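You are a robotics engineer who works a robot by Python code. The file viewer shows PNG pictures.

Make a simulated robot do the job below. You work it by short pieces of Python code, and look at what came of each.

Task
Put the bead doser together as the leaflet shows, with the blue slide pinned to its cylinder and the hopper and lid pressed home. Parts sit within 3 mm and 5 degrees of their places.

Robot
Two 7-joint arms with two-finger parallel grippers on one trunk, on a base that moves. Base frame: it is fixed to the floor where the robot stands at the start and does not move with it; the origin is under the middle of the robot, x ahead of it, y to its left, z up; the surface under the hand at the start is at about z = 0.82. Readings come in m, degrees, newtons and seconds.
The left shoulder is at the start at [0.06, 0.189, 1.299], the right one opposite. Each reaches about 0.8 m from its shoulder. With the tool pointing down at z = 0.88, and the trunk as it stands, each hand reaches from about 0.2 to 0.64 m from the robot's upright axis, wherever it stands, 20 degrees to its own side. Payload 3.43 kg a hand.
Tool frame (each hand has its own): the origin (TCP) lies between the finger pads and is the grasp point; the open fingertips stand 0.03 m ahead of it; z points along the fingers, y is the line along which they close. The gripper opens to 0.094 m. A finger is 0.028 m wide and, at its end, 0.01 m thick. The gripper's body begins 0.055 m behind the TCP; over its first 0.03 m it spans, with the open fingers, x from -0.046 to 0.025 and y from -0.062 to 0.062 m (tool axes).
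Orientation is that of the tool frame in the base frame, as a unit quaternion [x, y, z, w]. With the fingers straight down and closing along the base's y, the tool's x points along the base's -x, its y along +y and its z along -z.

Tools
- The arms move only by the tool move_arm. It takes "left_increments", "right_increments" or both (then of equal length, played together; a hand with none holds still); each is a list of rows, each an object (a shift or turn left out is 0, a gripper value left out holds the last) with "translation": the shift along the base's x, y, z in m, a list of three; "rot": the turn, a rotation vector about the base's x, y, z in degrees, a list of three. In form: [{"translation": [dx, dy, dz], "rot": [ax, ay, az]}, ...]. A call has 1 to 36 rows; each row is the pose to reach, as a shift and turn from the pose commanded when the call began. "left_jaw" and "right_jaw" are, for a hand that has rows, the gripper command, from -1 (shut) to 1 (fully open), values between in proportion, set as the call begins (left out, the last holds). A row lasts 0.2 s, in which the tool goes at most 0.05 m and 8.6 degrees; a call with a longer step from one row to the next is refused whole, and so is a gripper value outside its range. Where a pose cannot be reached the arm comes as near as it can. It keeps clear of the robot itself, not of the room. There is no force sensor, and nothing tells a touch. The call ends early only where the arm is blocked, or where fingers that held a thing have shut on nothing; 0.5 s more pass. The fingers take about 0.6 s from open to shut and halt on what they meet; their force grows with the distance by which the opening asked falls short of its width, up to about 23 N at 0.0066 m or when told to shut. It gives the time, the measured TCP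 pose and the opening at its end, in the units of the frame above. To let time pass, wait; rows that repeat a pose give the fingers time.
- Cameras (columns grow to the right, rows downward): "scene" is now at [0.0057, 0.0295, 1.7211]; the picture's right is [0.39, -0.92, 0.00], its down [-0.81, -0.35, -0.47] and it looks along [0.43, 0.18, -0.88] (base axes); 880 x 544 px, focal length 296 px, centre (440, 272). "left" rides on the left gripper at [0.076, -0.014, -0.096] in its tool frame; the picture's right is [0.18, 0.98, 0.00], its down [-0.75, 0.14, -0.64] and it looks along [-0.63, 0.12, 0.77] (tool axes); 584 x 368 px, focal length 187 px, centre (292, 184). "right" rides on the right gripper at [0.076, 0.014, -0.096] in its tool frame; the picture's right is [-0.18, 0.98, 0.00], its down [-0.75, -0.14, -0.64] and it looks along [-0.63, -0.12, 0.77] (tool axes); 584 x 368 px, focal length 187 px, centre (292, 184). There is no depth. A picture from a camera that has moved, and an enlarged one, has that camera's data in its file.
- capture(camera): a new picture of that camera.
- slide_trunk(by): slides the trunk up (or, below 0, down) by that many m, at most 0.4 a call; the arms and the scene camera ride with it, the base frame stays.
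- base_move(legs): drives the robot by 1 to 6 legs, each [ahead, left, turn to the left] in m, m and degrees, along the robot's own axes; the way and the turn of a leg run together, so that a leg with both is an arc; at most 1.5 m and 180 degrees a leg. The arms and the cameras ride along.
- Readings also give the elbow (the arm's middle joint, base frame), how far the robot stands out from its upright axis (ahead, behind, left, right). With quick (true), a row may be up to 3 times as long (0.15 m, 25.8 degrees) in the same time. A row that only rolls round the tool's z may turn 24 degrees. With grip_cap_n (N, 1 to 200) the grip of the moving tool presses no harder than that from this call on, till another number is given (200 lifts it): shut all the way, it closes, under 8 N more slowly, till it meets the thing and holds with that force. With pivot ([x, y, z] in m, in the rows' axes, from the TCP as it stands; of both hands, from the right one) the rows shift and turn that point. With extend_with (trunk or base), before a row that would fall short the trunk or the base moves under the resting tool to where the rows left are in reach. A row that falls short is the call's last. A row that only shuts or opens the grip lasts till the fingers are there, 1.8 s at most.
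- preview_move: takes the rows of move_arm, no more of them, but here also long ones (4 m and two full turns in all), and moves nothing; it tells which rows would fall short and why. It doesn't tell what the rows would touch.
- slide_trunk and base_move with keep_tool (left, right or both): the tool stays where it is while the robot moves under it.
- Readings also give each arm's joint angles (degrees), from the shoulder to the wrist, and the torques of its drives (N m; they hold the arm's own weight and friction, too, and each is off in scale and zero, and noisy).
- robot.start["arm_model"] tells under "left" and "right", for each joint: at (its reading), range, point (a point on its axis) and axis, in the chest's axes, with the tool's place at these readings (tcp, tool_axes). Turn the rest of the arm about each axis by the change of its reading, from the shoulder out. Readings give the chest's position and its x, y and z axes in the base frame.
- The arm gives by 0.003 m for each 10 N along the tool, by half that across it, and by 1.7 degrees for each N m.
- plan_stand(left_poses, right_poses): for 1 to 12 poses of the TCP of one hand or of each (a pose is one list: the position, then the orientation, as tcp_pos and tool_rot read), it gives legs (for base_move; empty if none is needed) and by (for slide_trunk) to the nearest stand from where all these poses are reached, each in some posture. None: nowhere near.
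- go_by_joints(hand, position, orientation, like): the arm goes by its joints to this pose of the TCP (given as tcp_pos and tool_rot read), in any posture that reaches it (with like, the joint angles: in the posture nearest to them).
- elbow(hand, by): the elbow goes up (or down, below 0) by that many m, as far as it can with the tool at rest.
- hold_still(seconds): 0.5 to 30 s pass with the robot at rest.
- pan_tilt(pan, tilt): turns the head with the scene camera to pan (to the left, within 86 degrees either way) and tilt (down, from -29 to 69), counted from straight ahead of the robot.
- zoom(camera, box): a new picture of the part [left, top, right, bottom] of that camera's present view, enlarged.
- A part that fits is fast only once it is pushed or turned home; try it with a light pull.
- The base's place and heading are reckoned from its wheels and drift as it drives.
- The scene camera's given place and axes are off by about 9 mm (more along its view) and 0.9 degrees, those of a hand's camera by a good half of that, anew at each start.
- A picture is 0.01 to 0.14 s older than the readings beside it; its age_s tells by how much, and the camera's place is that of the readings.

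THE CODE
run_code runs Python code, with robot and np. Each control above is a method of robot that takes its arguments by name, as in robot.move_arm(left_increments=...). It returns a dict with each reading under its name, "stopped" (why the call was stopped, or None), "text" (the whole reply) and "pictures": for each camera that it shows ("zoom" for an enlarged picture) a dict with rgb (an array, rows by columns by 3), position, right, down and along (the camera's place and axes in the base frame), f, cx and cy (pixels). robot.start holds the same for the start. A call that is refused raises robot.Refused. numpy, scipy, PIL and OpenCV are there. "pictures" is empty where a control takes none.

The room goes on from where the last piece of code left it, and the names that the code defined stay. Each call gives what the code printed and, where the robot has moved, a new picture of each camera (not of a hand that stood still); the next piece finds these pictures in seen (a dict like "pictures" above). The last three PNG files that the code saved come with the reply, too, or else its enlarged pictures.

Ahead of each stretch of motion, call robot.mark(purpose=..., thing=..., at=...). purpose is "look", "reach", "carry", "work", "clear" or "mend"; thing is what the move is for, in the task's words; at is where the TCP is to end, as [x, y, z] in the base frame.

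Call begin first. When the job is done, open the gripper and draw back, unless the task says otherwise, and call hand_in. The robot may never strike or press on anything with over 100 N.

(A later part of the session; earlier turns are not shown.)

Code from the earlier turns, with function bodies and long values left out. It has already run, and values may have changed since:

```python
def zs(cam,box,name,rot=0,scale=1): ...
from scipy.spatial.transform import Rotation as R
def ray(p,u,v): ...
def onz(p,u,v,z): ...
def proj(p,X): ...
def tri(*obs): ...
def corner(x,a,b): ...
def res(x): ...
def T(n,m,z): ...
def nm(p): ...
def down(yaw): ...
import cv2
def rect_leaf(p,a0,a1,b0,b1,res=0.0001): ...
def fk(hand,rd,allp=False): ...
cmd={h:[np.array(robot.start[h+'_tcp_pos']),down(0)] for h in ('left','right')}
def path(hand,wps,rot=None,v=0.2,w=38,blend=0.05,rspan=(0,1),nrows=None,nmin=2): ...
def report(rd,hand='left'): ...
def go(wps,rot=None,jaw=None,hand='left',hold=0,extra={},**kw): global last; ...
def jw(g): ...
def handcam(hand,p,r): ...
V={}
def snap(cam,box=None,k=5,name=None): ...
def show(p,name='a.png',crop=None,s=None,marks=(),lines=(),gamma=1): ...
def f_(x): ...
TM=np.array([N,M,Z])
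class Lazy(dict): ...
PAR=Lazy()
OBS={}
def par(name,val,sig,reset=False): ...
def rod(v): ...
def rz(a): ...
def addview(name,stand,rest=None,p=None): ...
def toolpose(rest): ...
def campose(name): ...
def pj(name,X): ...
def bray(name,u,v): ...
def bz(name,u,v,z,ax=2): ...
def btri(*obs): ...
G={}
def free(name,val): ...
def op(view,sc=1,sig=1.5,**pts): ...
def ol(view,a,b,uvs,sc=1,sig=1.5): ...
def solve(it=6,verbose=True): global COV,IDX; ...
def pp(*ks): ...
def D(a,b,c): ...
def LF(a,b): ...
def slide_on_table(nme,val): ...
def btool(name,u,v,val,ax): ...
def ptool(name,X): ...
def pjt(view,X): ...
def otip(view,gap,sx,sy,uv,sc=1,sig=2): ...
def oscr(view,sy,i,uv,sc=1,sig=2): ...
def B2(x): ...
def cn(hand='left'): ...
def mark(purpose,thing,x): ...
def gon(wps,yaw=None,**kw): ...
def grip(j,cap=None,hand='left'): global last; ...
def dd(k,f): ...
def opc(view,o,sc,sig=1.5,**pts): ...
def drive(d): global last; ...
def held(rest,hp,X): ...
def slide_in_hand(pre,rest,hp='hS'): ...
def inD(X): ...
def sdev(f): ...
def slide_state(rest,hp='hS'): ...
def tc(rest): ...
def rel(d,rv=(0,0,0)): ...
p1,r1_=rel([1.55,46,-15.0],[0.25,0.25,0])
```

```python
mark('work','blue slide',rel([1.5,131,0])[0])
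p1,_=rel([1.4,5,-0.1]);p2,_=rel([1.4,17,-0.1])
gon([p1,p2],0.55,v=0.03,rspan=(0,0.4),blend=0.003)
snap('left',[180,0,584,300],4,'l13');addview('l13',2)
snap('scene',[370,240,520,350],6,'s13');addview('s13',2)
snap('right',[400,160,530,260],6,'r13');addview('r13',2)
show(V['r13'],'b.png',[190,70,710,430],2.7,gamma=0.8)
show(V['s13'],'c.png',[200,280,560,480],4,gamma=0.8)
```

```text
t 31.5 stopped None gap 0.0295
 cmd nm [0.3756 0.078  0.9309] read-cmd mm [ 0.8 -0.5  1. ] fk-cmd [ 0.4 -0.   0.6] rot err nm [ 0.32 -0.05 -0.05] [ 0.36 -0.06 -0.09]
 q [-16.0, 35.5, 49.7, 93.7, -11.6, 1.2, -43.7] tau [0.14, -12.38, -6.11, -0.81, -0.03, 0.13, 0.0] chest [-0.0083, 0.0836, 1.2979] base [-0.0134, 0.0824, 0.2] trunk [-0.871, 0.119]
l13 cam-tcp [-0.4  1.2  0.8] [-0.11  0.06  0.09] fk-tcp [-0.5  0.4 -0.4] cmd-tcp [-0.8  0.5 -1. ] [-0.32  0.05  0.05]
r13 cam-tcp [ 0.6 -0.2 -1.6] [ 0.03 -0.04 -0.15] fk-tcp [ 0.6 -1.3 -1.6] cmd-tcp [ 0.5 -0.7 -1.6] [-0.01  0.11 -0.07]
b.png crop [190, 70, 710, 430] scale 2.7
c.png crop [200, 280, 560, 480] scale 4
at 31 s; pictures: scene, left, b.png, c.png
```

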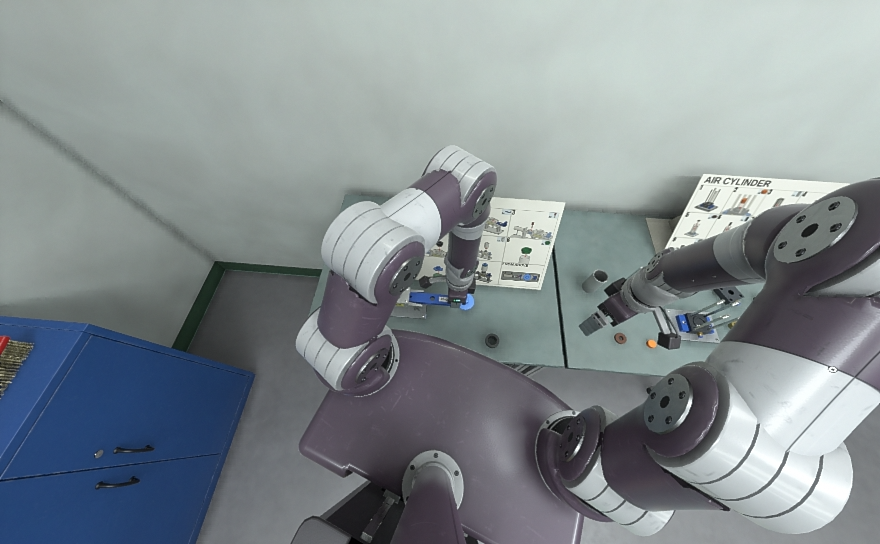

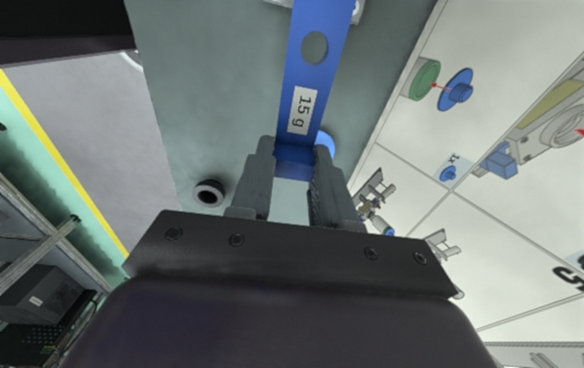

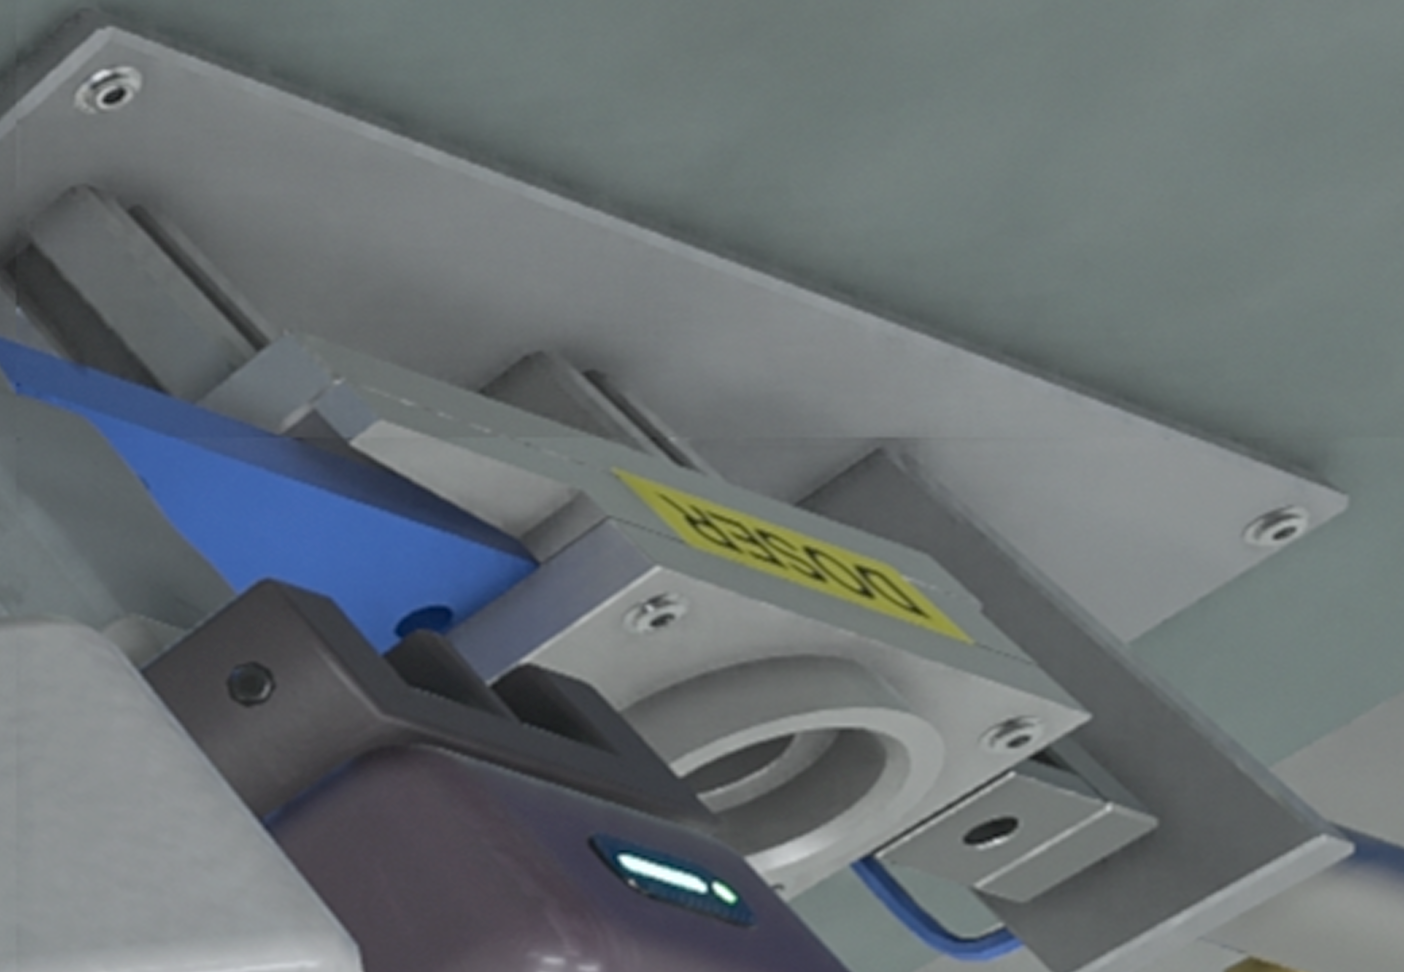

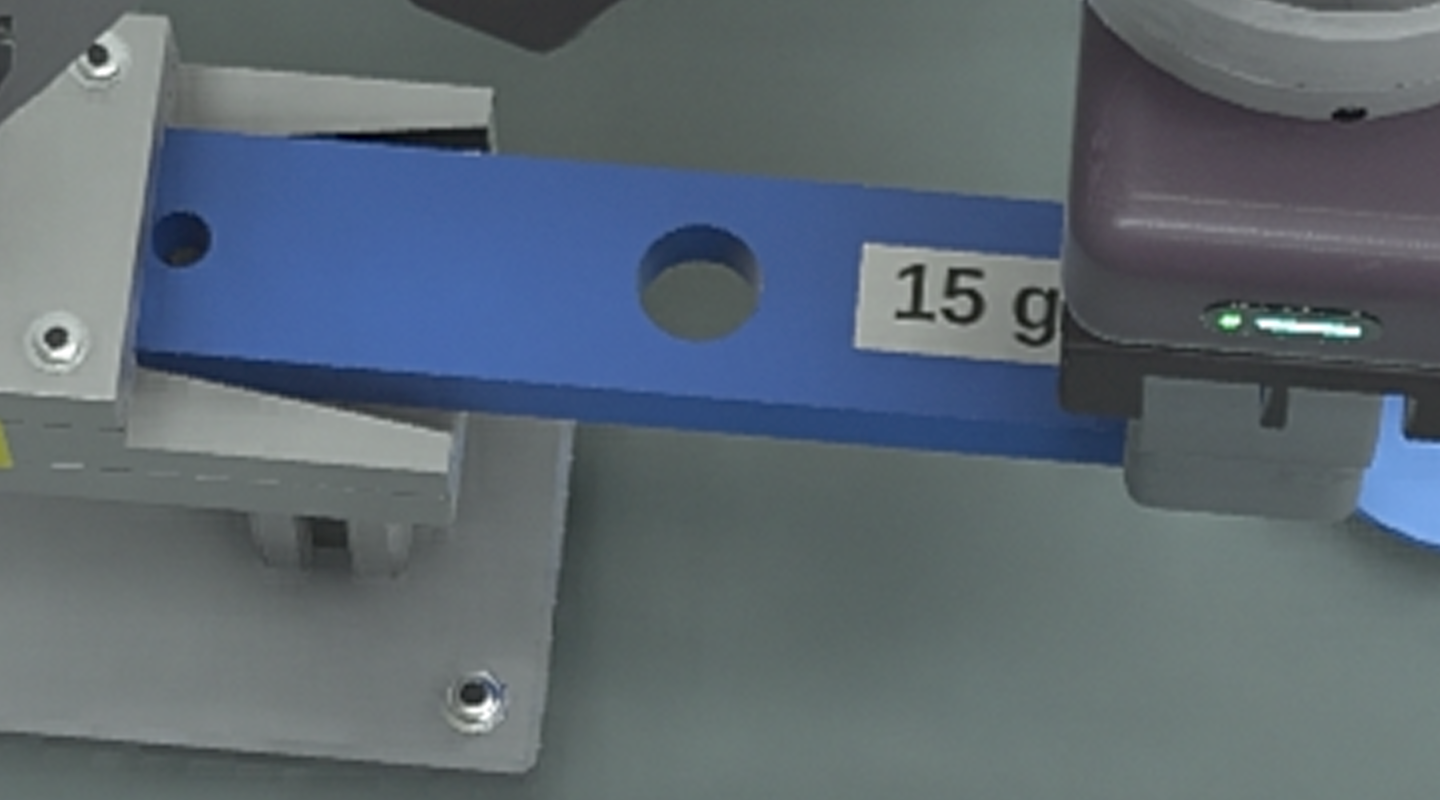

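```python
p1,_=rel([0,113.2,0])
print(robot.preview_move(left_increments=path('left',[B2(p1)],v=0.06))['text'])
gon([p1],v=0.06)
p=snap('left',[200,0,420,200],5,'l14');addview('l14',2)
snap('scene',[340,240,490,350],6,'s14');addview('s14',2)
snap('right',[400,160,530,260],6,'r14');addview('r14',2)
slide_in_hand('H','l14')
show(p,'a.png',s=1.1,gamma=0.8,marks=pj('l14',[G[k]() for k in ('hs_nr','hs_fr','top_nr','top_fr','Hl1n','Hl1f')]))
show(V['r14'],'b.png',[190,70,710,430],2,gamma=0.8)
show(V['s14'],'c.png',s=1.2,gamma=0.8)
```

```text
every row is in reach
t 34.3 stopped None gap 0.0295
 cmd nm [0.3748 0.1912 0.9309] read-cmd mm [-0.5 -0.2  1.1] fk-cmd [-1.2 -0.9  3. ] rot err nm [-0.16  0.03 -0.05] [-0.16 -0.04 -0.07]
 q [6.6, 33.1, 53.4, 101.0, -1.9, -7.6, -76.0] tau [0.77, -9.74, -5.11, -0.34, 0.07, 0.08, -0.02] chest [-0.0092, 0.0822, 1.3029] base [-0.0134, 0.0824, 0.2] trunk [-0.871, 0.119]
l14 cam-tcp [-0.9  1.4  1.8] [-0.18 -0.09  0.02] fk-tcp [-0.7 -0.7  1.9] cmd-tcp [ 0.5  0.2 -1.1] [ 0.16 -0.03  0.05]
r14 cam-tcp [ 0.6 -0.3 -1.6] [ 0.13  0.08 -0.15] fk-tcp [-0.8 -2.3 -0.6] cmd-tcp [ 0.8 -0.9 -1.6] [ 0.09  0.24 -0.07]
a.png crop [0, 0, 1100, 1000] scale 1.1
b.png crop [190, 70, 710, 430] scale 2
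c.png crop [0, 0, 900, 660] scale 1.2
at 34 s; pictures: scene, left, a.png, b.png, c.png
```

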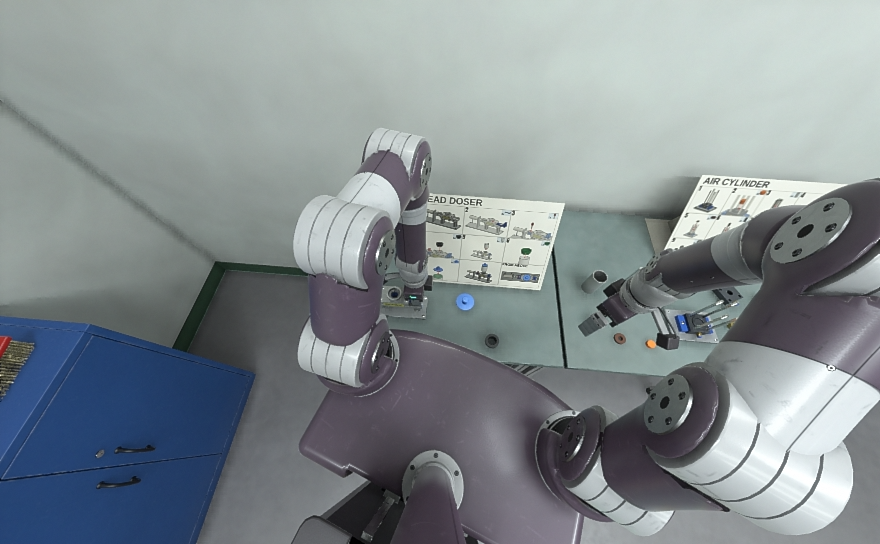

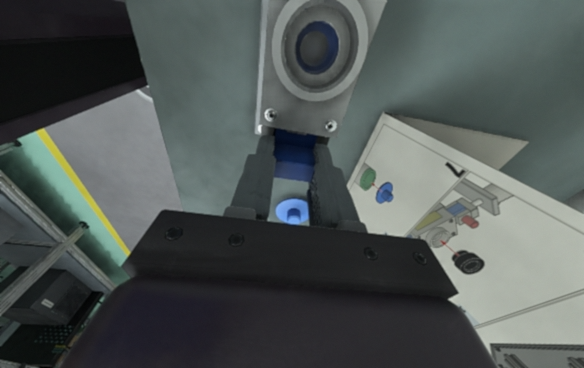

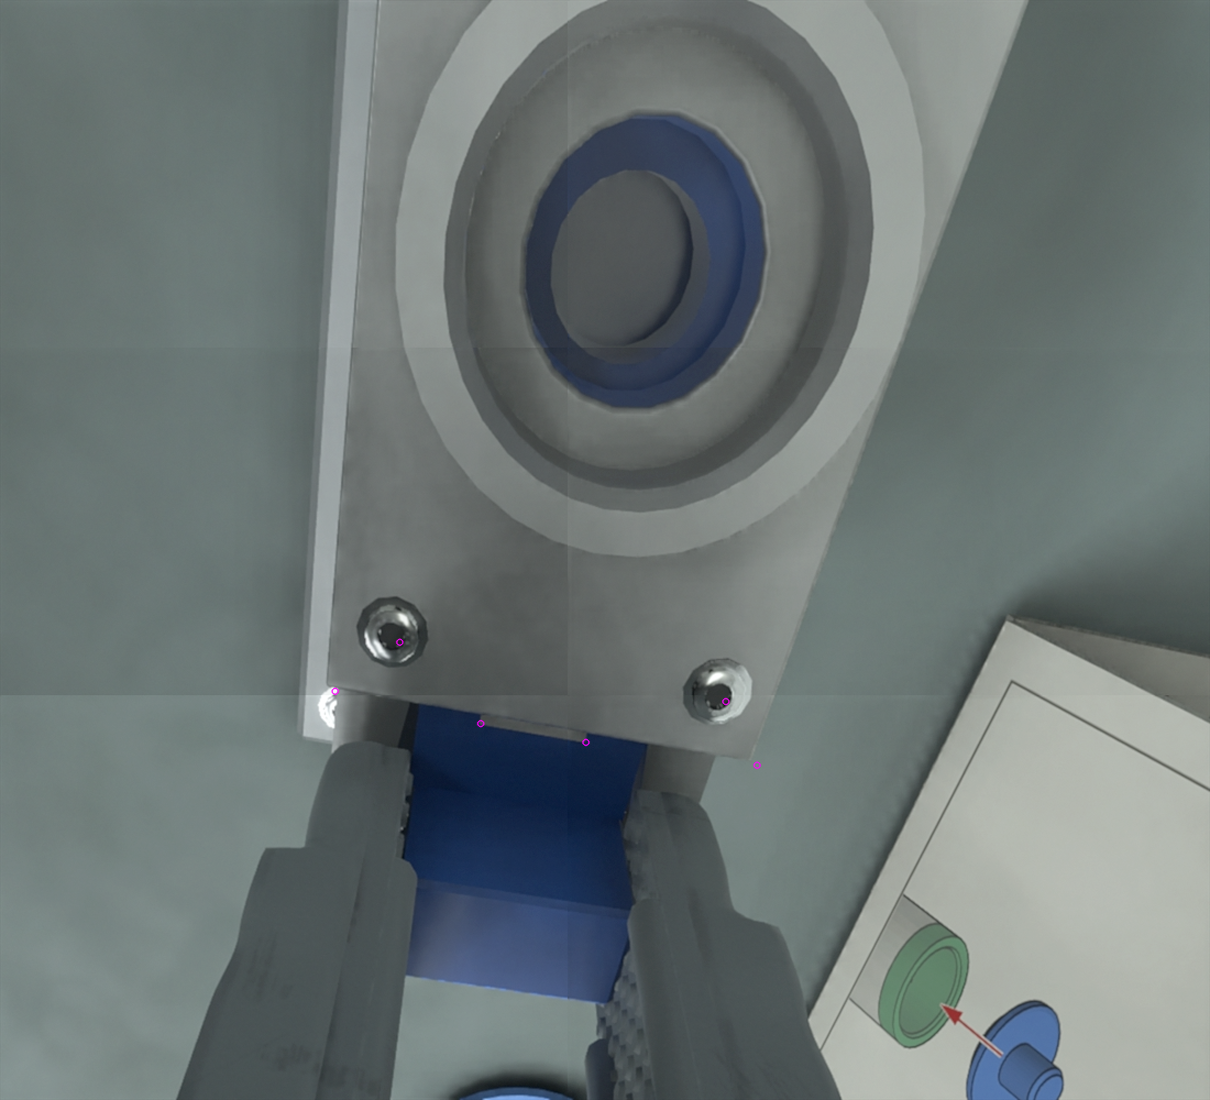

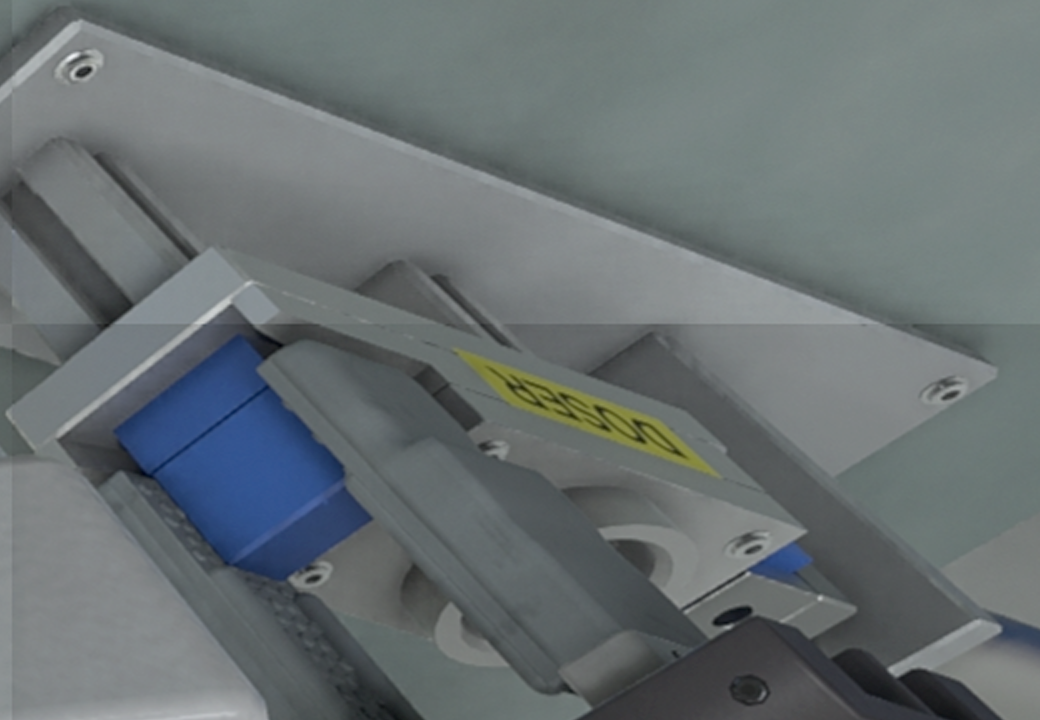

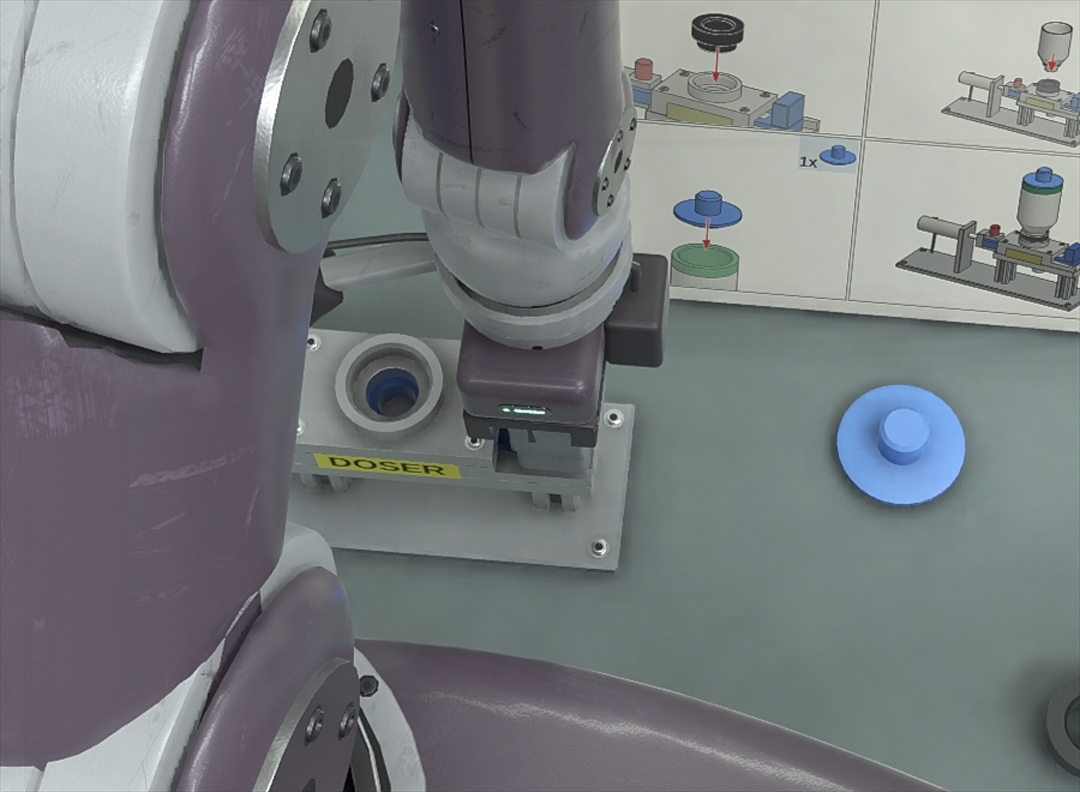

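```python
from scipy.ndimage import map_coordinates,gaussian_filter1d
C={};EDG={}
def circ(name,frame,rz_):
    def f(a):
        r_,z_=rz_();a=np.radians(a);return frame(np.stack([r_*np.cos(a),r_*np.sin(a),np.full(a.shape,z_)],-1))
    C[name]=f
def _circ_obs(view,name,uv,sig):
    A=np.arange(0,360,1.)
    def f():
        P=pj(view,C[name](A));i=np.argmin(((P[None]-uv[:,None])**2).sum(-1),1)
        t=P[(i+1)%360]-P[i-1];t/=np.linalg.norm(t,axis=1)[:,None];d=P[i]-uv
        return (d[:,0]*t[:,1]-d[:,1]*t[:,0])/sig
    OBS[view,name]=f;EDG[view,name]=uv
def ocm(view,name,uvs,o=(0,0),sc=1,sig=1.5): _circ_obs(view,name,np.array(uvs,float)/sc+o,sig)
def oc(view,name,arcs=((0,359),),rad=5,step=12,sig=1.2,thr=1.0,pol=0):
    a=np.concatenate([np.arange(x,y+1e-6,step) for x,y in arcs]).astype(float)
    P=pj(view,C[name](a));t=pj(view,C[name](a+0.5))-pj(view,C[name](a-0.5));t/=np.linalg.norm(t,axis=1)[:,None];nn=np.stack([t[:,1],-t[:,0]],1)
    ctr=pj(view,C[name](np.arange(0,360,30.))).mean(0);nn*=np.sign(((P-ctr)*nn).sum(1))[:,None]
    im=V[view]['rgb'].astype(float);H,W=im.shape[:2];s=np.arange(-rad-2,rad+2.01,0.25);out=[]
    for p,n_,t_ in zip(P,nn,t):
        if not(rad+3<p[0]<W-rad-3 and rad+3<p[1]<H-rad-3): continue
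        q=p[None,None]+s[:,None,None]*n_+np.arange(-2,2.1,1)[None,:,None]*t_-0.5
        prof=np.stack([map_coordinates(im[...,c],[q[...,1],q[...,0]],order=1).mean(1) for c in range(3)],1)
        g=gaussian_filter1d(prof,3,axis=0,order=1)*4
        g=(np.linalg.norm(g,axis=1)/1.732 if pol==0 else pol*g.mean(1))[8:-8];i=np.argmax(g)
        if 0<i<len(g)-1 and g[i]>thr: out.append(p+n_*s[8+i])
    if out: _circ_obs(view,name,np.array(out),sig)
    else: OBS.pop((view,name),None);EDG.pop((view,name),None)
    return len(out)
def showc(view,fn,names,crop=None,s=None,pad=40,draw=True,**kw):
    L=[pj(view,C[k](np.arange(0,361,4.))) for k in names]
    if crop is None:
        a=np.concatenate(L);H,W=V[view]['rgb'].shape[:2];crop=[max(0,a[:,0].min()-pad),max(0,a[:,1].min()-pad),min(W,a[:,0].max()+pad),min(H,a[:,1].max()+pad)]
    mk=[x for k in names for x in EDG.get((view,k),[])]+list(kw.pop('marks',[]))
    show(V[view],fn,crop,s,marks=mk,lines=L if draw else (),**kw)
FD=lambda X:D(X[...,0],X[...,1],X[...,2])
par('col',[21,17,15.5,11,102.2,100.7,92.2],[1,1,1,1,2,2,2])
circ('col_o',FD,lambda:PAR['col'][[0,4]]);circ('col_c',FD,lambda:PAR['col'][[1,4]]);circ('col_i',FD,lambda:PAR['col'][[2,5]]);circ('col_h',FD,lambda:(PAR['col'][3],PAR['dz'][4]))
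op('l14',sc=1.1,hs_nr=(393,636),hs_fr=(718,695),top_nr=(327,685),top_fr=(752,759),g00=(1008,622),Hl1n=(481,723),Hl1f=(585,741))
opc('r14',[190,70],2,sig=.7,pl_nr=(85,71),pl_nl=(950,395),hs_nl=(755,550),hs_fr=(313,579),clev=(733,617))
op('s14',sc=1.2,sig=1,pl_nr=(599,547),pl_fr=(613,418),hs_fl=(311,342),hs_nr=(474,441),knob=(903,429),g12=(864,138),g11=(847,299))
solve()
for it,rad in enumerate((8,4)):
    for v in ('l14','l0','s0','s14'):
        oc(v,'col_c',rad=rad if v=='l14' else 3,pol=1)
    oc('l14','col_o',rad=rad,pol=-1);oc('l0','col_o',rad=3,pol=-1)
    for v in ('r1','r2','r11'): oc(v,'col_o',((220,330),),rad=3,pol=-1)
    solve()
pp('col','dos','dz','mount_left');slide_state('l14');tc('l14')
par('pock',[0,0,8],[3,3,1]);circ('pock',lambda X:FD(X+[PAR['pock'][0],PAR['pock'][1],0]),lambda:(PAR['pock'][2],PAR['dz'][1]+0.3))
oc('l14','pock',rad=10);solve();pp('pock')
showc('l14','a.png',['col_o','col_c','col_i','col_h','pock'],s=1.6)
showc('r2','b.png',['col_o','col_c','col_i','col_h'],s=3)
```

```text
rms 0.47 bad {('r1', 'pin'): np.float64(1.7), ('r2', 'sb_n'): np.float64(1.8)}
rms 0.63 bad {('r1', 'pin'): np.float64(1.6), ('l14', 'hs_nr'): np.float64(5.1), ('l14', 'hs_fr'): np.float64(5.3), ('l14', 'top_nr'): np.float64(5.7), ('l14', 'top_fr'): np.float64(3.1), ('l14', 'col_c'): np.float64(3.1)}
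rms 0.6 bad {('l14', 'hs_nr'): np.float64(5.5), ('l14', 'hs_fr'): np.float64(4.2), ('l14', 'top_nr'): np.float64(6.4), ('l14', 'col_o'): np.float64(2.8)}
col [ 21.97  17.64  15.5   11.   102.33 100.7   92.2 ] +- [0.06 0.05 1.   1.   0.54 2.   2.  ]
dos [372.96 260.16   0.49] +- [0.67 0.65 0.08]
dz [58.27 69.17 77.25 82.35 92.17] +- [0.58 0.57 0.55 0.55 0.55]
mount_left [-0.07  0.91 -0.18  0.14 -0.02  0.1 ] +- [0.19 0.42 0.85 0.08 0.08 0.06]
nose [-1.28 74.08  0.58] [0.2  0.34 0.59]
tab [ -0.57 -68.72   1.69] [0.16 0.34 0.57]
roll (array([0.41]), array([0.34]))
l14 true [372.68 190.5  934.24] true-cmd [-2.15 -0.71  3.34] [-0.19 -0.09  0.35]
rms 0.82 bad {('l14', 'hs_nr'): np.float64(5.5), ('l14', 'hs_fr'): np.float64(4.2), ('l14', 'top_nr'): np.float64(6.4), ('l14', 'col_o'): np.float64(2.8), ('l14', 'pock'): np.float64(8.0)}
pock [-0.55 -0.62  7.89] +- [0.09 0.1  0.04]
a.png crop [334, 0, 888, 544] scale 1.6
b.png crop [637, 720, 866, 891] scale 3
at 34 s; pictures: a.png, b.png
```

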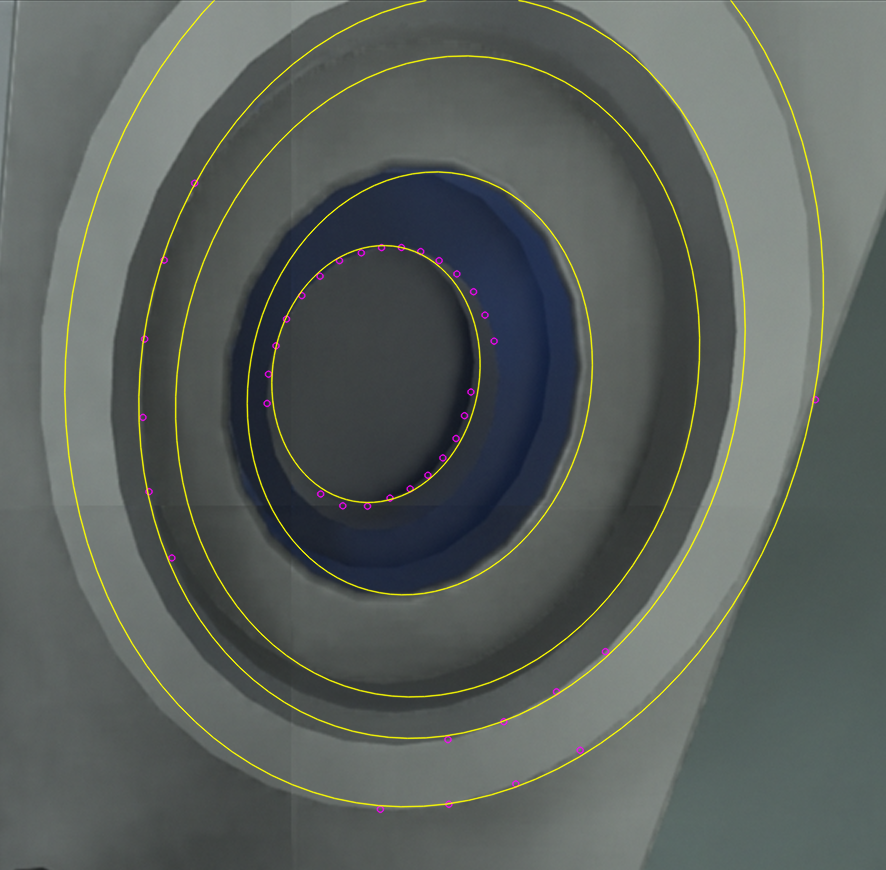

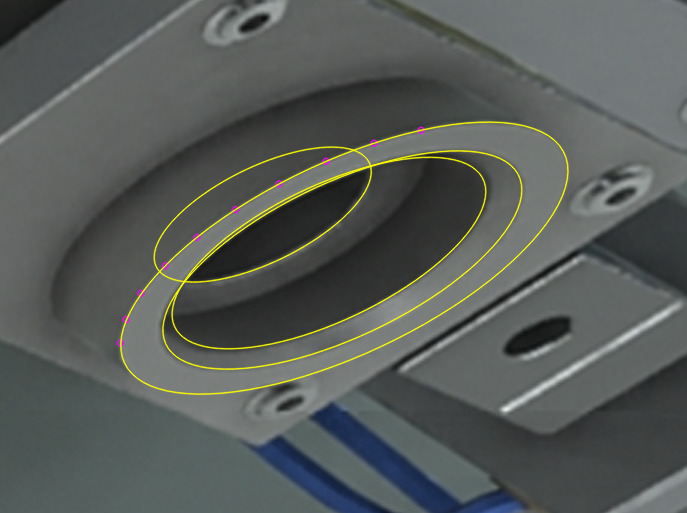

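```python
OBS.pop(('l14','pock'))
ocm('l14','col_o',[(396,265),(412,370),(487,492),(640,556),(780,500),(924,200),(910,85),(488,0),(418,130)],sc=1.1,sig=3)
ocm('l14','col_c',[(444,270),(465,378),(530,472),(640,511),(750,470),(836,363),(873,225),(850,90),(490,108)],sc=1.1,sig=3)
solve(10)
for rad in (6,4):
    oc('l14','col_c',rad=rad,pol=1);oc('l14','col_o',rad=rad,pol=-1)
    for v in ('l0','s0','s14'): oc(v,'col_c',rad=2,pol=1,step=20)
    solve()
ocm('l14','pock',[(552,265),(570,200),(635,169),(690,195),(710,250),(690,325),(625,364),(570,335)],sc=1.1,sig=3)
ocm('l14','col_i',[(466,270),(630,489),(846,235),(500,135)],sc=1.1,sig=3)
ocm('r2','col_i',[(1110,565),(1000,655),(850,712)],[430,600],3,sig=1.5)
solve();oc('l14','pock',rad=3,thr=0.4);oc('l14','col_h',rad=6,pol=1);solve()
pp('col','dos','dz','mount_left','pock','clev','sd');slide_state('l14');tc('l14')
showc('l14','a.png',['col_o','col_c','col_i','col_h','pock'],s=1.6)
```

```text
rms 0.44 bad {('r1', 'pin'): np.float64(1.7)}
rms 0.46 bad {('r1', 'pin'): np.float64(1.7), ('r2', 'sb_n'): np.float64(1.8)}
rms 0.43 bad {('r1', 'pin'): np.float64(1.7), ('r2', 'sb_n'): np.float64(1.8)}
rms 0.44 bad {('r1', 'pin'): np.float64(1.7), ('r2', 'sb_n'): np.float64(1.8)}
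rms 0.51 bad {('r1', 'pin'): np.float64(1.7)}
col [ 21.97  17.9   16.26  11.11 102.43 100.24  92.2 ] +- [0.05 0.04 0.16 0.03 0.53 0.63 2.  ]
dos [373.06 259.62   0.54] +- [0.67 0.65 0.08]
dz [58.32 69.23 77.27 82.32 92.27] +- [0.56 0.55 0.53 0.54 0.53]
mount_left [ 0.21  0.67  0.2   0.06 -0.15  0.11] +- [0.19 0.42 0.84 0.08 0.08 0.06]
pock [ 1.18 -1.48  8.69] +- [0.06 0.06 0.03]
clev [64.75 88.85] +- [0.38 0.58]
sd [149.83 139.85  74.98  14.51  14.97  11.7   34.43] +- [0.38 0.38 0.32 0.32 0.05 0.23 0.48]
nose [ 0.32 74.04 -0.86] [0.18 0.33 0.57]
tab [  0.2  -68.75   0.46] [0.15 0.33 0.54]
roll (array([0.3]), array([0.33]))
l14 true [373.69 190.19 933.13] true-cmd [-1.14 -1.03  2.23] [-0.26  0.04  0.12]
a.png crop [319, 0, 880, 545] scale 1.6
at 34 s; pictures: a.png
```

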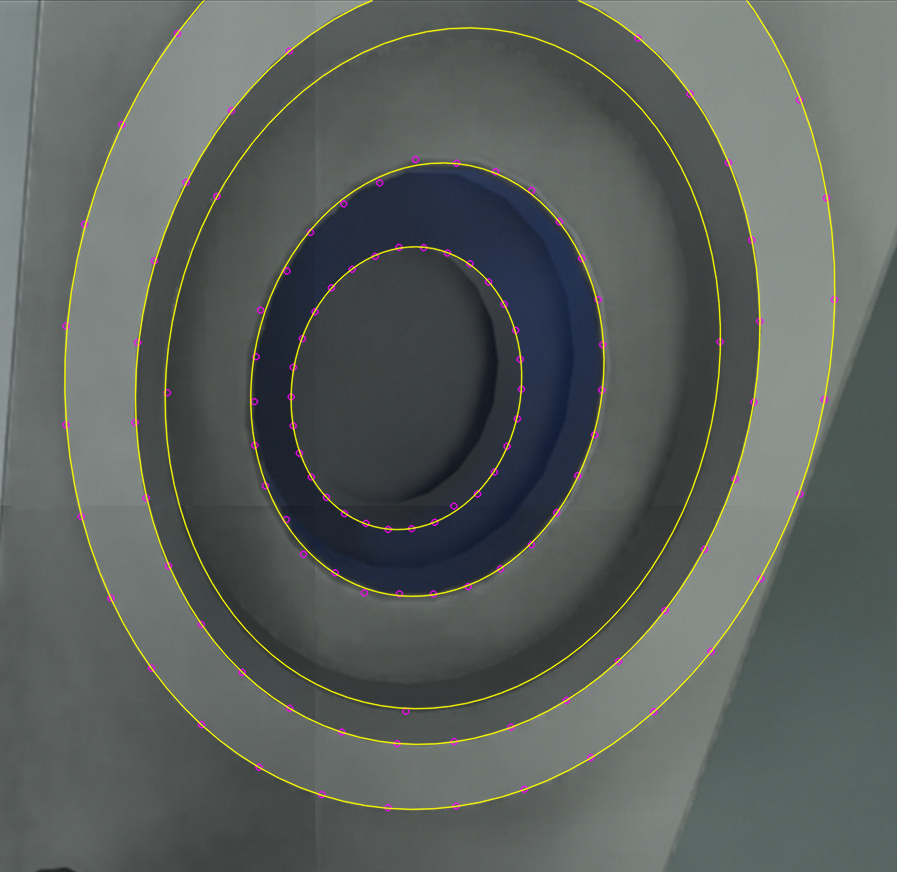

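```python
circ('pock',lambda X:FD(X+[PAR['pock'][0],PAR['pock'][1],0]),lambda:(PAR['pock'][2],PAR['dz'][1]+12))
solve();pp('pock')
p1,_=rel([0,1.0,0]);gon([p1],nrows=2)
p=snap('left',[200,0,420,200],5,'l15');addview('l15',2)
def track(v0,v1,names,w=14,sr=40,sig=1.0):
    out={}
    for k in names:
        a=pj(v0,G[k]());b=pj(v1,G[k]());I0=V[v0]['rgb'];I1=V[v1]['rgb']
        t=cv2.getRectSubPix(I0,(2*w+1,2*w+1),(float(a[0]-.5),float(a[1]-.5)));S=cv2.getRectSubPix(I1,(2*(w+sr)+1,)*2,(float(b[0]-.5),float(b[1]-.5)))
        m=cv2.matchTemplate(S,t,cv2.TM_CCOEFF_NORMED);j,i=np.unravel_index(m.argmax(),m.shape)
        if m.max()>0.7 and 0<i<2*sr and 0<j<2*sr:
            di=(m[j,i-1]-m[j,i+1])/(2*(m[j,i-1]-2*m[j,i]+m[j,i+1]));dj=(m[j-1,i]-m[j+1,i])/(2*(m[j-1,i]-2*m[j,i]+m[j+1,i]))
            out[k]=b+[i+di-sr,j+dj-sr]
    op(v1,sig=sig,**out);print('tracked',list(out))
track('l14','l15',['hs_nr','hs_fr','top_nr','top_fr','g00'],w=25);solve()
oc('l15','col_c',rad=5,pol=1);oc('l15','col_o',rad=5,pol=-1);solve()
par('pock2',[0,-0.3,8.05],[3,3,.1]);circ('pock2',lambda X:FD(X+[PAR['pock2'][0],PAR['pock2'][1],0]),lambda:(PAR['pock2'][2],PAR['dz'][1]+12))
for rad in (6,3): oc('l15','pock2',rad=rad,thr=0.4);solve()
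pp('pock2');slide_state('l15');tc('l15')
showc('l15','a.png',['col_o','col_c','pock2'],s=1.6)
```

```text
rms 0.51 bad {('r1', 'pin'): np.float64(1.7)}
pock [-0.08 -0.82  7.96] +- [0.05 0.05 0.03]
t 34.9 stopped None gap 0.0295
 cmd nm [0.3748 0.1922 0.9309] read-cmd mm [-0.9 -0.   2.3] fk-cmd [-0.9 -0.7  3.1] rot err nm [-0.16  0.03  0.11] [-0.11 -0.05 -0.08]
 q [6.9, 33.1, 53.4, 101.0, -1.6, -7.6, -76.6] tau [0.73, -10.06, -5.49, -0.75, 0.19, -0.14, -0.13] chest [-0.0091, 0.082, 1.3029] base [-0.0134, 0.0824, 0.2] trunk [-0.871, 0.119]
l15 cam-tcp [ 0.   0.3 -0. ] [-0.12  0.03 -0.04] fk-tcp [-0.1 -0.6  0.8] cmd-tcp [ 0.9  0.  -2.3] [ 0.16 -0.03 -0.11]
tracked ['hs_nr', 'hs_fr', 'top_nr', 'top_fr', 'g00']
rms 0.51 bad {('r1', 'pin'): np.float64(1.7)}
rms 0.52 bad {('r1', 'pin'): np.float64(1.7), ('r2', 'sb_n'): np.float64(1.8), ('l15', 'top_nr'): np.float64(2.3)}
rms 0.59 bad {('r1', 'pin'): np.float64(1.7), ('r2', 'sb_n'): np.float64(1.8), ('l15', 'top_nr'): np.float64(2.3), ('l15', 'pock2'): np.float64(3.6)}
rms 0.54 bad {('r1', 'pin'): np.float64(1.7), ('r2', 'sb_n'): np.float64(1.8), ('l15', 'top_nr'): np.float64(2.3)}
pock2 [-0.04 -0.01  8.  ] +- [0.06 0.07 0.04]
nose [ 0.23 75.57 -0.67] [0.17 0.33 0.54]
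tab [  0.32 -67.23   0.6 ] [0.13 0.33 0.52]
roll (array([0.24]), array([0.33]))
l15 true [373.8  191.58 933.24] true-cmd [-1.02 -0.63  2.34] [-0.24  0.11  0.22]
a.png crop [317, 0, 872, 559] scale 1.6
at 35 s; pictures: scene, a.png
```

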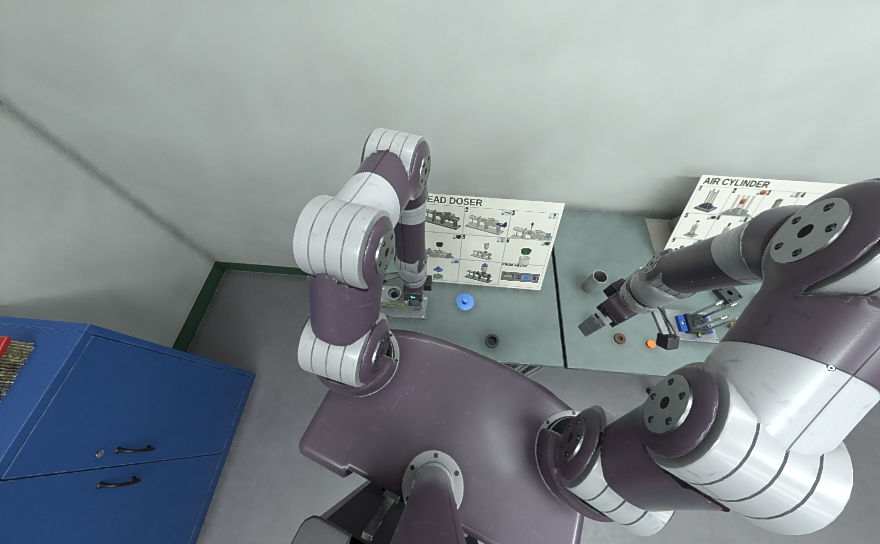

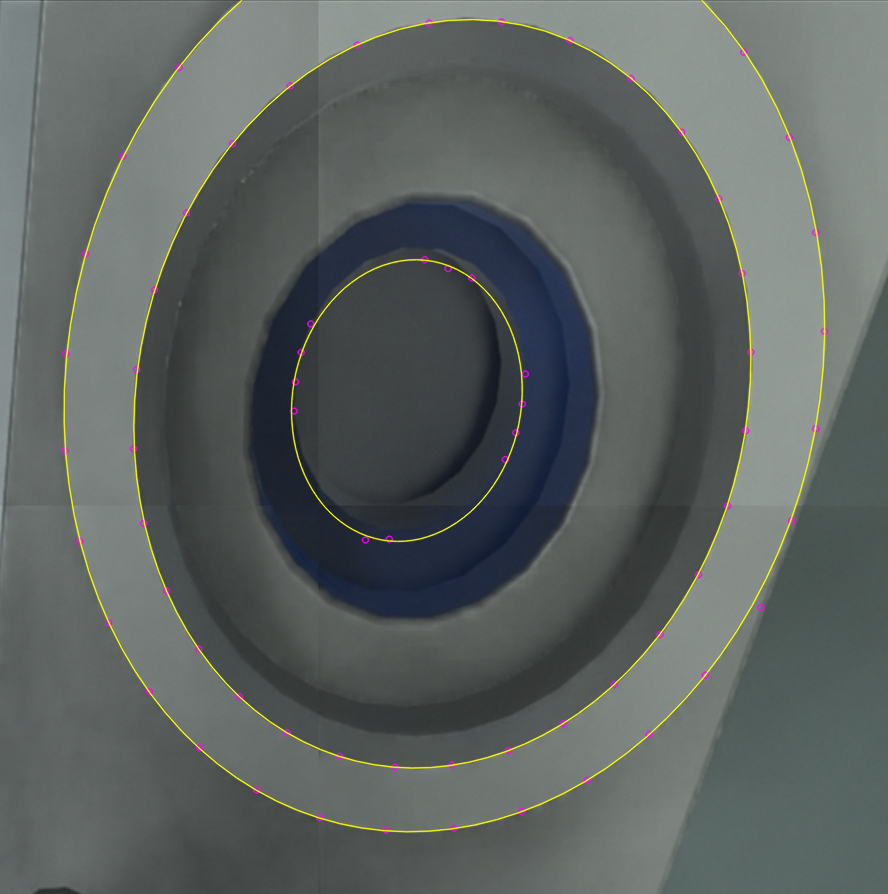

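```python
OBS.pop(('l15','pock2'))
p1,_=rel([0,-0.6,0]);gon([p1],nrows=2)
p=snap('left',[200,0,420,200],5,'l16');addview('l16',2)
track('l14','l16',['hs_nr','hs_fr','top_fr','g00'],w=25);solve()
oc('l16','col_c',rad=5,pol=1);oc('l16','col_o',rad=5,pol=-1);solve()
_circ_obs('l16','pock2',EDG['l14','pock'],1.2);solve();oc('l16','pock2',rad=3,thr=0.4);solve()
pp('pock2');slide_state('l16');tc('l16')
showc('l16','a.png',['col_o','col_c','pock2'],s=1.3)
```

```text
t 35.4 stopped None gap 0.0295
 cmd nm [0.3748 0.1916 0.9309] read-cmd mm [-0.9  0.6  2.3] fk-cmd [-1.3  0.5  2.1] rot err nm [-0.09 -0.07  0.11] [-0.01 -0.07 -0.08]
 q [6.6, 33.1, 53.4, 101.1, -0.5, -7.7, -77.4] tau [-0.15, -9.7, -4.69, 0.0, 0.11, 0.04, -0.09] chest [-0.0092, 0.0835, 1.3021] base [-0.0134, 0.0824, 0.2] trunk [-0.871, 0.119]
l16 cam-tcp [ 0.   0.2 -0. ] [-0.09  0.04 -0.01] fk-tcp [-0.4 -0.1 -0.2] cmd-tcp [ 0.9 -0.6 -2.3] [ 0.09  0.07 -0.11]
tracked ['hs_nr', 'hs_fr', 'top_fr', 'g00']
rms 0.52 bad {('r1', 'pin'): np.float64(1.7), ('r2', 'sb_n'): np.float64(1.8), ('l15', 'top_nr'): np.float64(2.2)}
rms 0.53 bad {('r1', 'pin'): np.float64(1.7), ('r2', 'sb_n'): np.float64(1.8)}
rms 0.53 bad {('r1', 'pin'): np.float64(1.7), ('r2', 'sb_n'): np.float64(1.8)}
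rms 0.53 bad {('r1', 'pin'): np.float64(1.7), ('r2', 'sb_n'): np.float64(1.8)}
pock2 [0.01 0.61 7.97] +- [0.05 0.05 0.03]
nose [ 0.35 75.57 -0.46] [0.18 0.33 0.53]
tab [  0.32 -67.23   0.55] [0.13 0.33 0.52]
roll (array([0.37]), array([0.33]))
l16 true [373.69 191.45 933.19] true-cmd [-1.14 -0.16  2.29] [-0.13 -0.01  0.19]
a.png crop [317, 0, 872, 559] scale 1.3
at 35 s; pictures: scene, a.png
```

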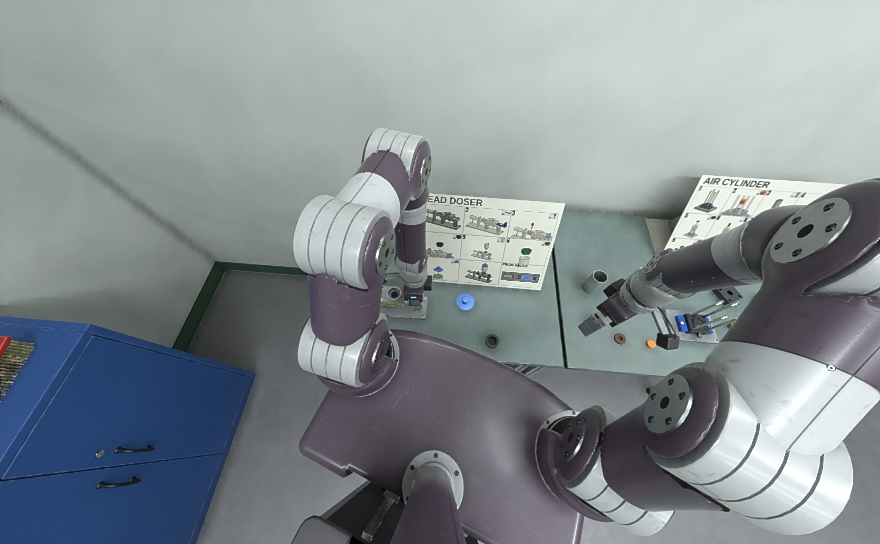

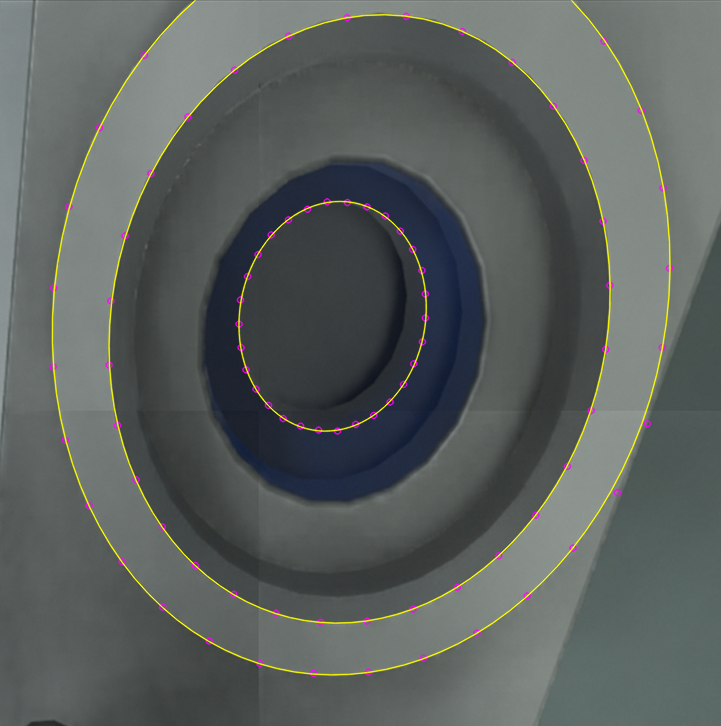

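```python
show(V['s2'],'a.png',[770,190,1000,320],6)
show(V['r14'],'b.png',[480,300,680,420],6,gamma=0.7)
```

```text
a.png crop [770, 190, 1000, 320] scale 6
b.png crop [480, 300, 680, 420] scale 6
at 35 s; pictures: a.png, b.png
```

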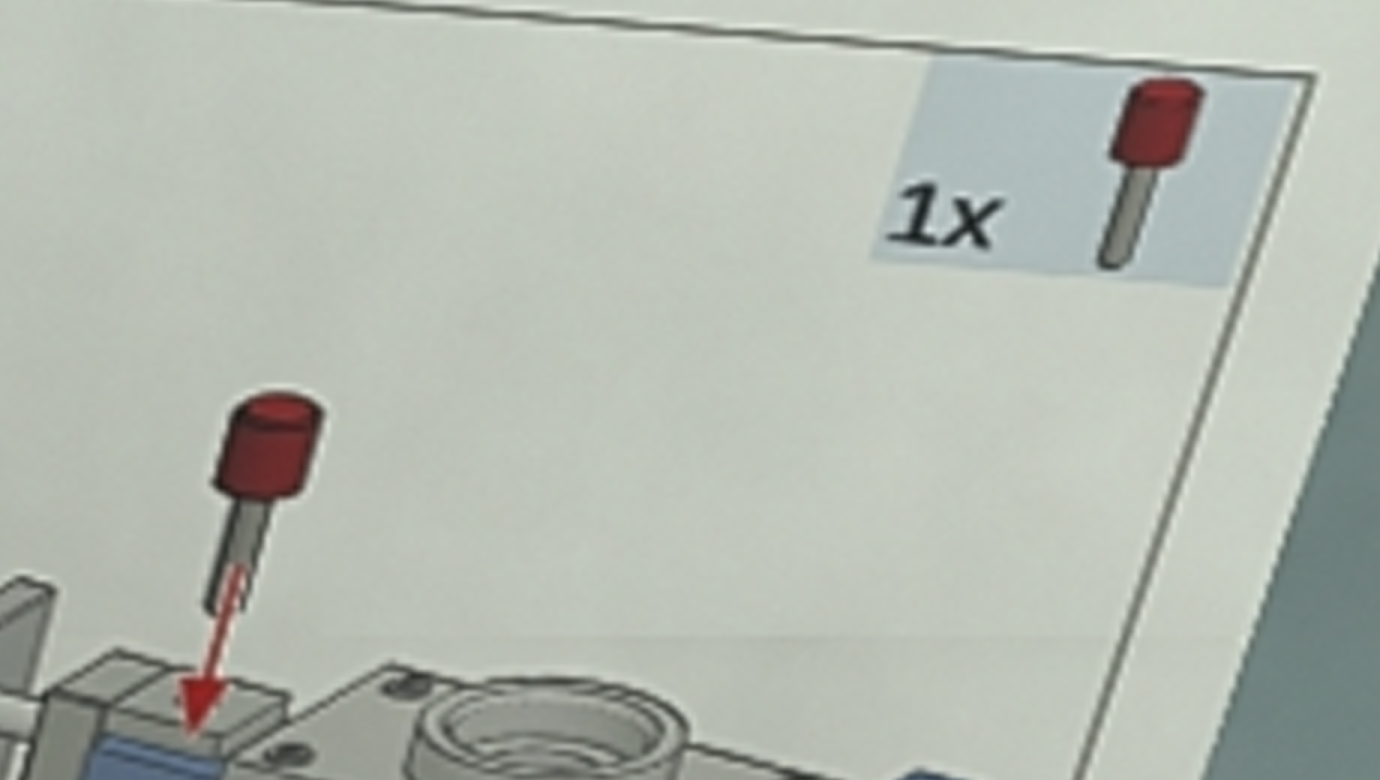

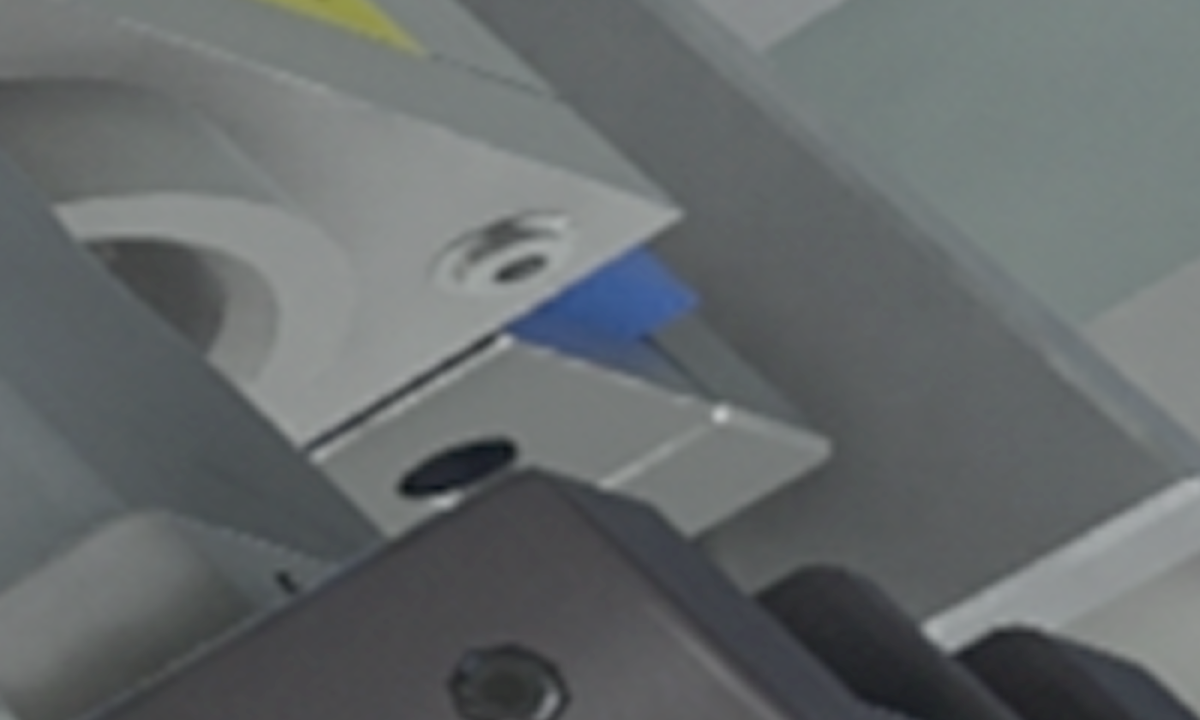

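```python
p1,_=rel([0,-0.55,0]);gon([p1],nrows=2)
p=snap('left',[200,0,420,200],5,'l17');addview('l17',2)
OBS.pop(('l16','pock2'))
track('l14','l17',['hs_nr','hs_fr','top_fr','g00'],w=25);solve(verbose=False)
oc('l17','col_c',rad=5,pol=1);oc('l17','col_o',rad=5,pol=-1);solve(verbose=False)
_circ_obs('l17','pock2',EDG['l14','pock'],1.2);solve(verbose=False);oc('l17','pock2',rad=3,thr=0.4);solve()
pp('pock2','pin','hr','hl');slide_state('l17');tc('l17')
showc('l17','a.png',['col_o','col_c','pock2'],s=1.0)
```

```text
t 35.9 stopped None gap 0.0295
 cmd nm [0.3748 0.1911 0.9309] read-cmd mm [-0.8  1.1  2.3] fk-cmd [-1.2  1.3  2.2] rot err nm [-0.07  0.09  0.11] [0.01 0.   0.02]
 q [6.7, 33.2, 53.3, 101.0, -0.6, -7.5, -77.3] tau [-0.07, -10.15, -5.61, -0.96, 0.09, -0.18, -0.09] chest [-0.0097, 0.0832, 1.3021] base [-0.0134, 0.0824, 0.2] trunk [-0.871, 0.119]
l17 cam-tcp [ 0.   0.2 -0.1] [-0.12 -0.05  0.  ] fk-tcp [-0.4  0.2 -0.1] cmd-tcp [ 0.8 -1.1 -2.3] [ 0.07 -0.09 -0.11]
tracked ['hs_nr', 'hs_fr', 'top_fr', 'g00']
rms 0.53 bad {('r1', 'pin'): np.float64(1.7), ('r2', 'sb_n'): np.float64(1.8)}
pock2 [0.02 0.59 7.97] +- [0.05 0.05 0.03]
pin [520.57 374.05 867.28] +- [0.99 1.   1.12]
hr [522.57 343.14 825.33] +- [2.23 1.02 3.25]
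hl [516.12 475.52 833.21] +- [27.56  8.16 40.94]
nose [ 0.37 75.55 -0.43] [0.17 0.32 0.52]
tab [  0.29 -67.24   0.54] [0.13 0.32 0.51]
roll (array([0.27]), array([0.33]))
l17 true [373.73 191.39 933.18] true-cmd [-1.1   0.32  2.28] [-0.11  0.08  0.19]
a.png crop [316, 0, 871, 558] scale 1.0
at 36 s; pictures: scene, a.png
```

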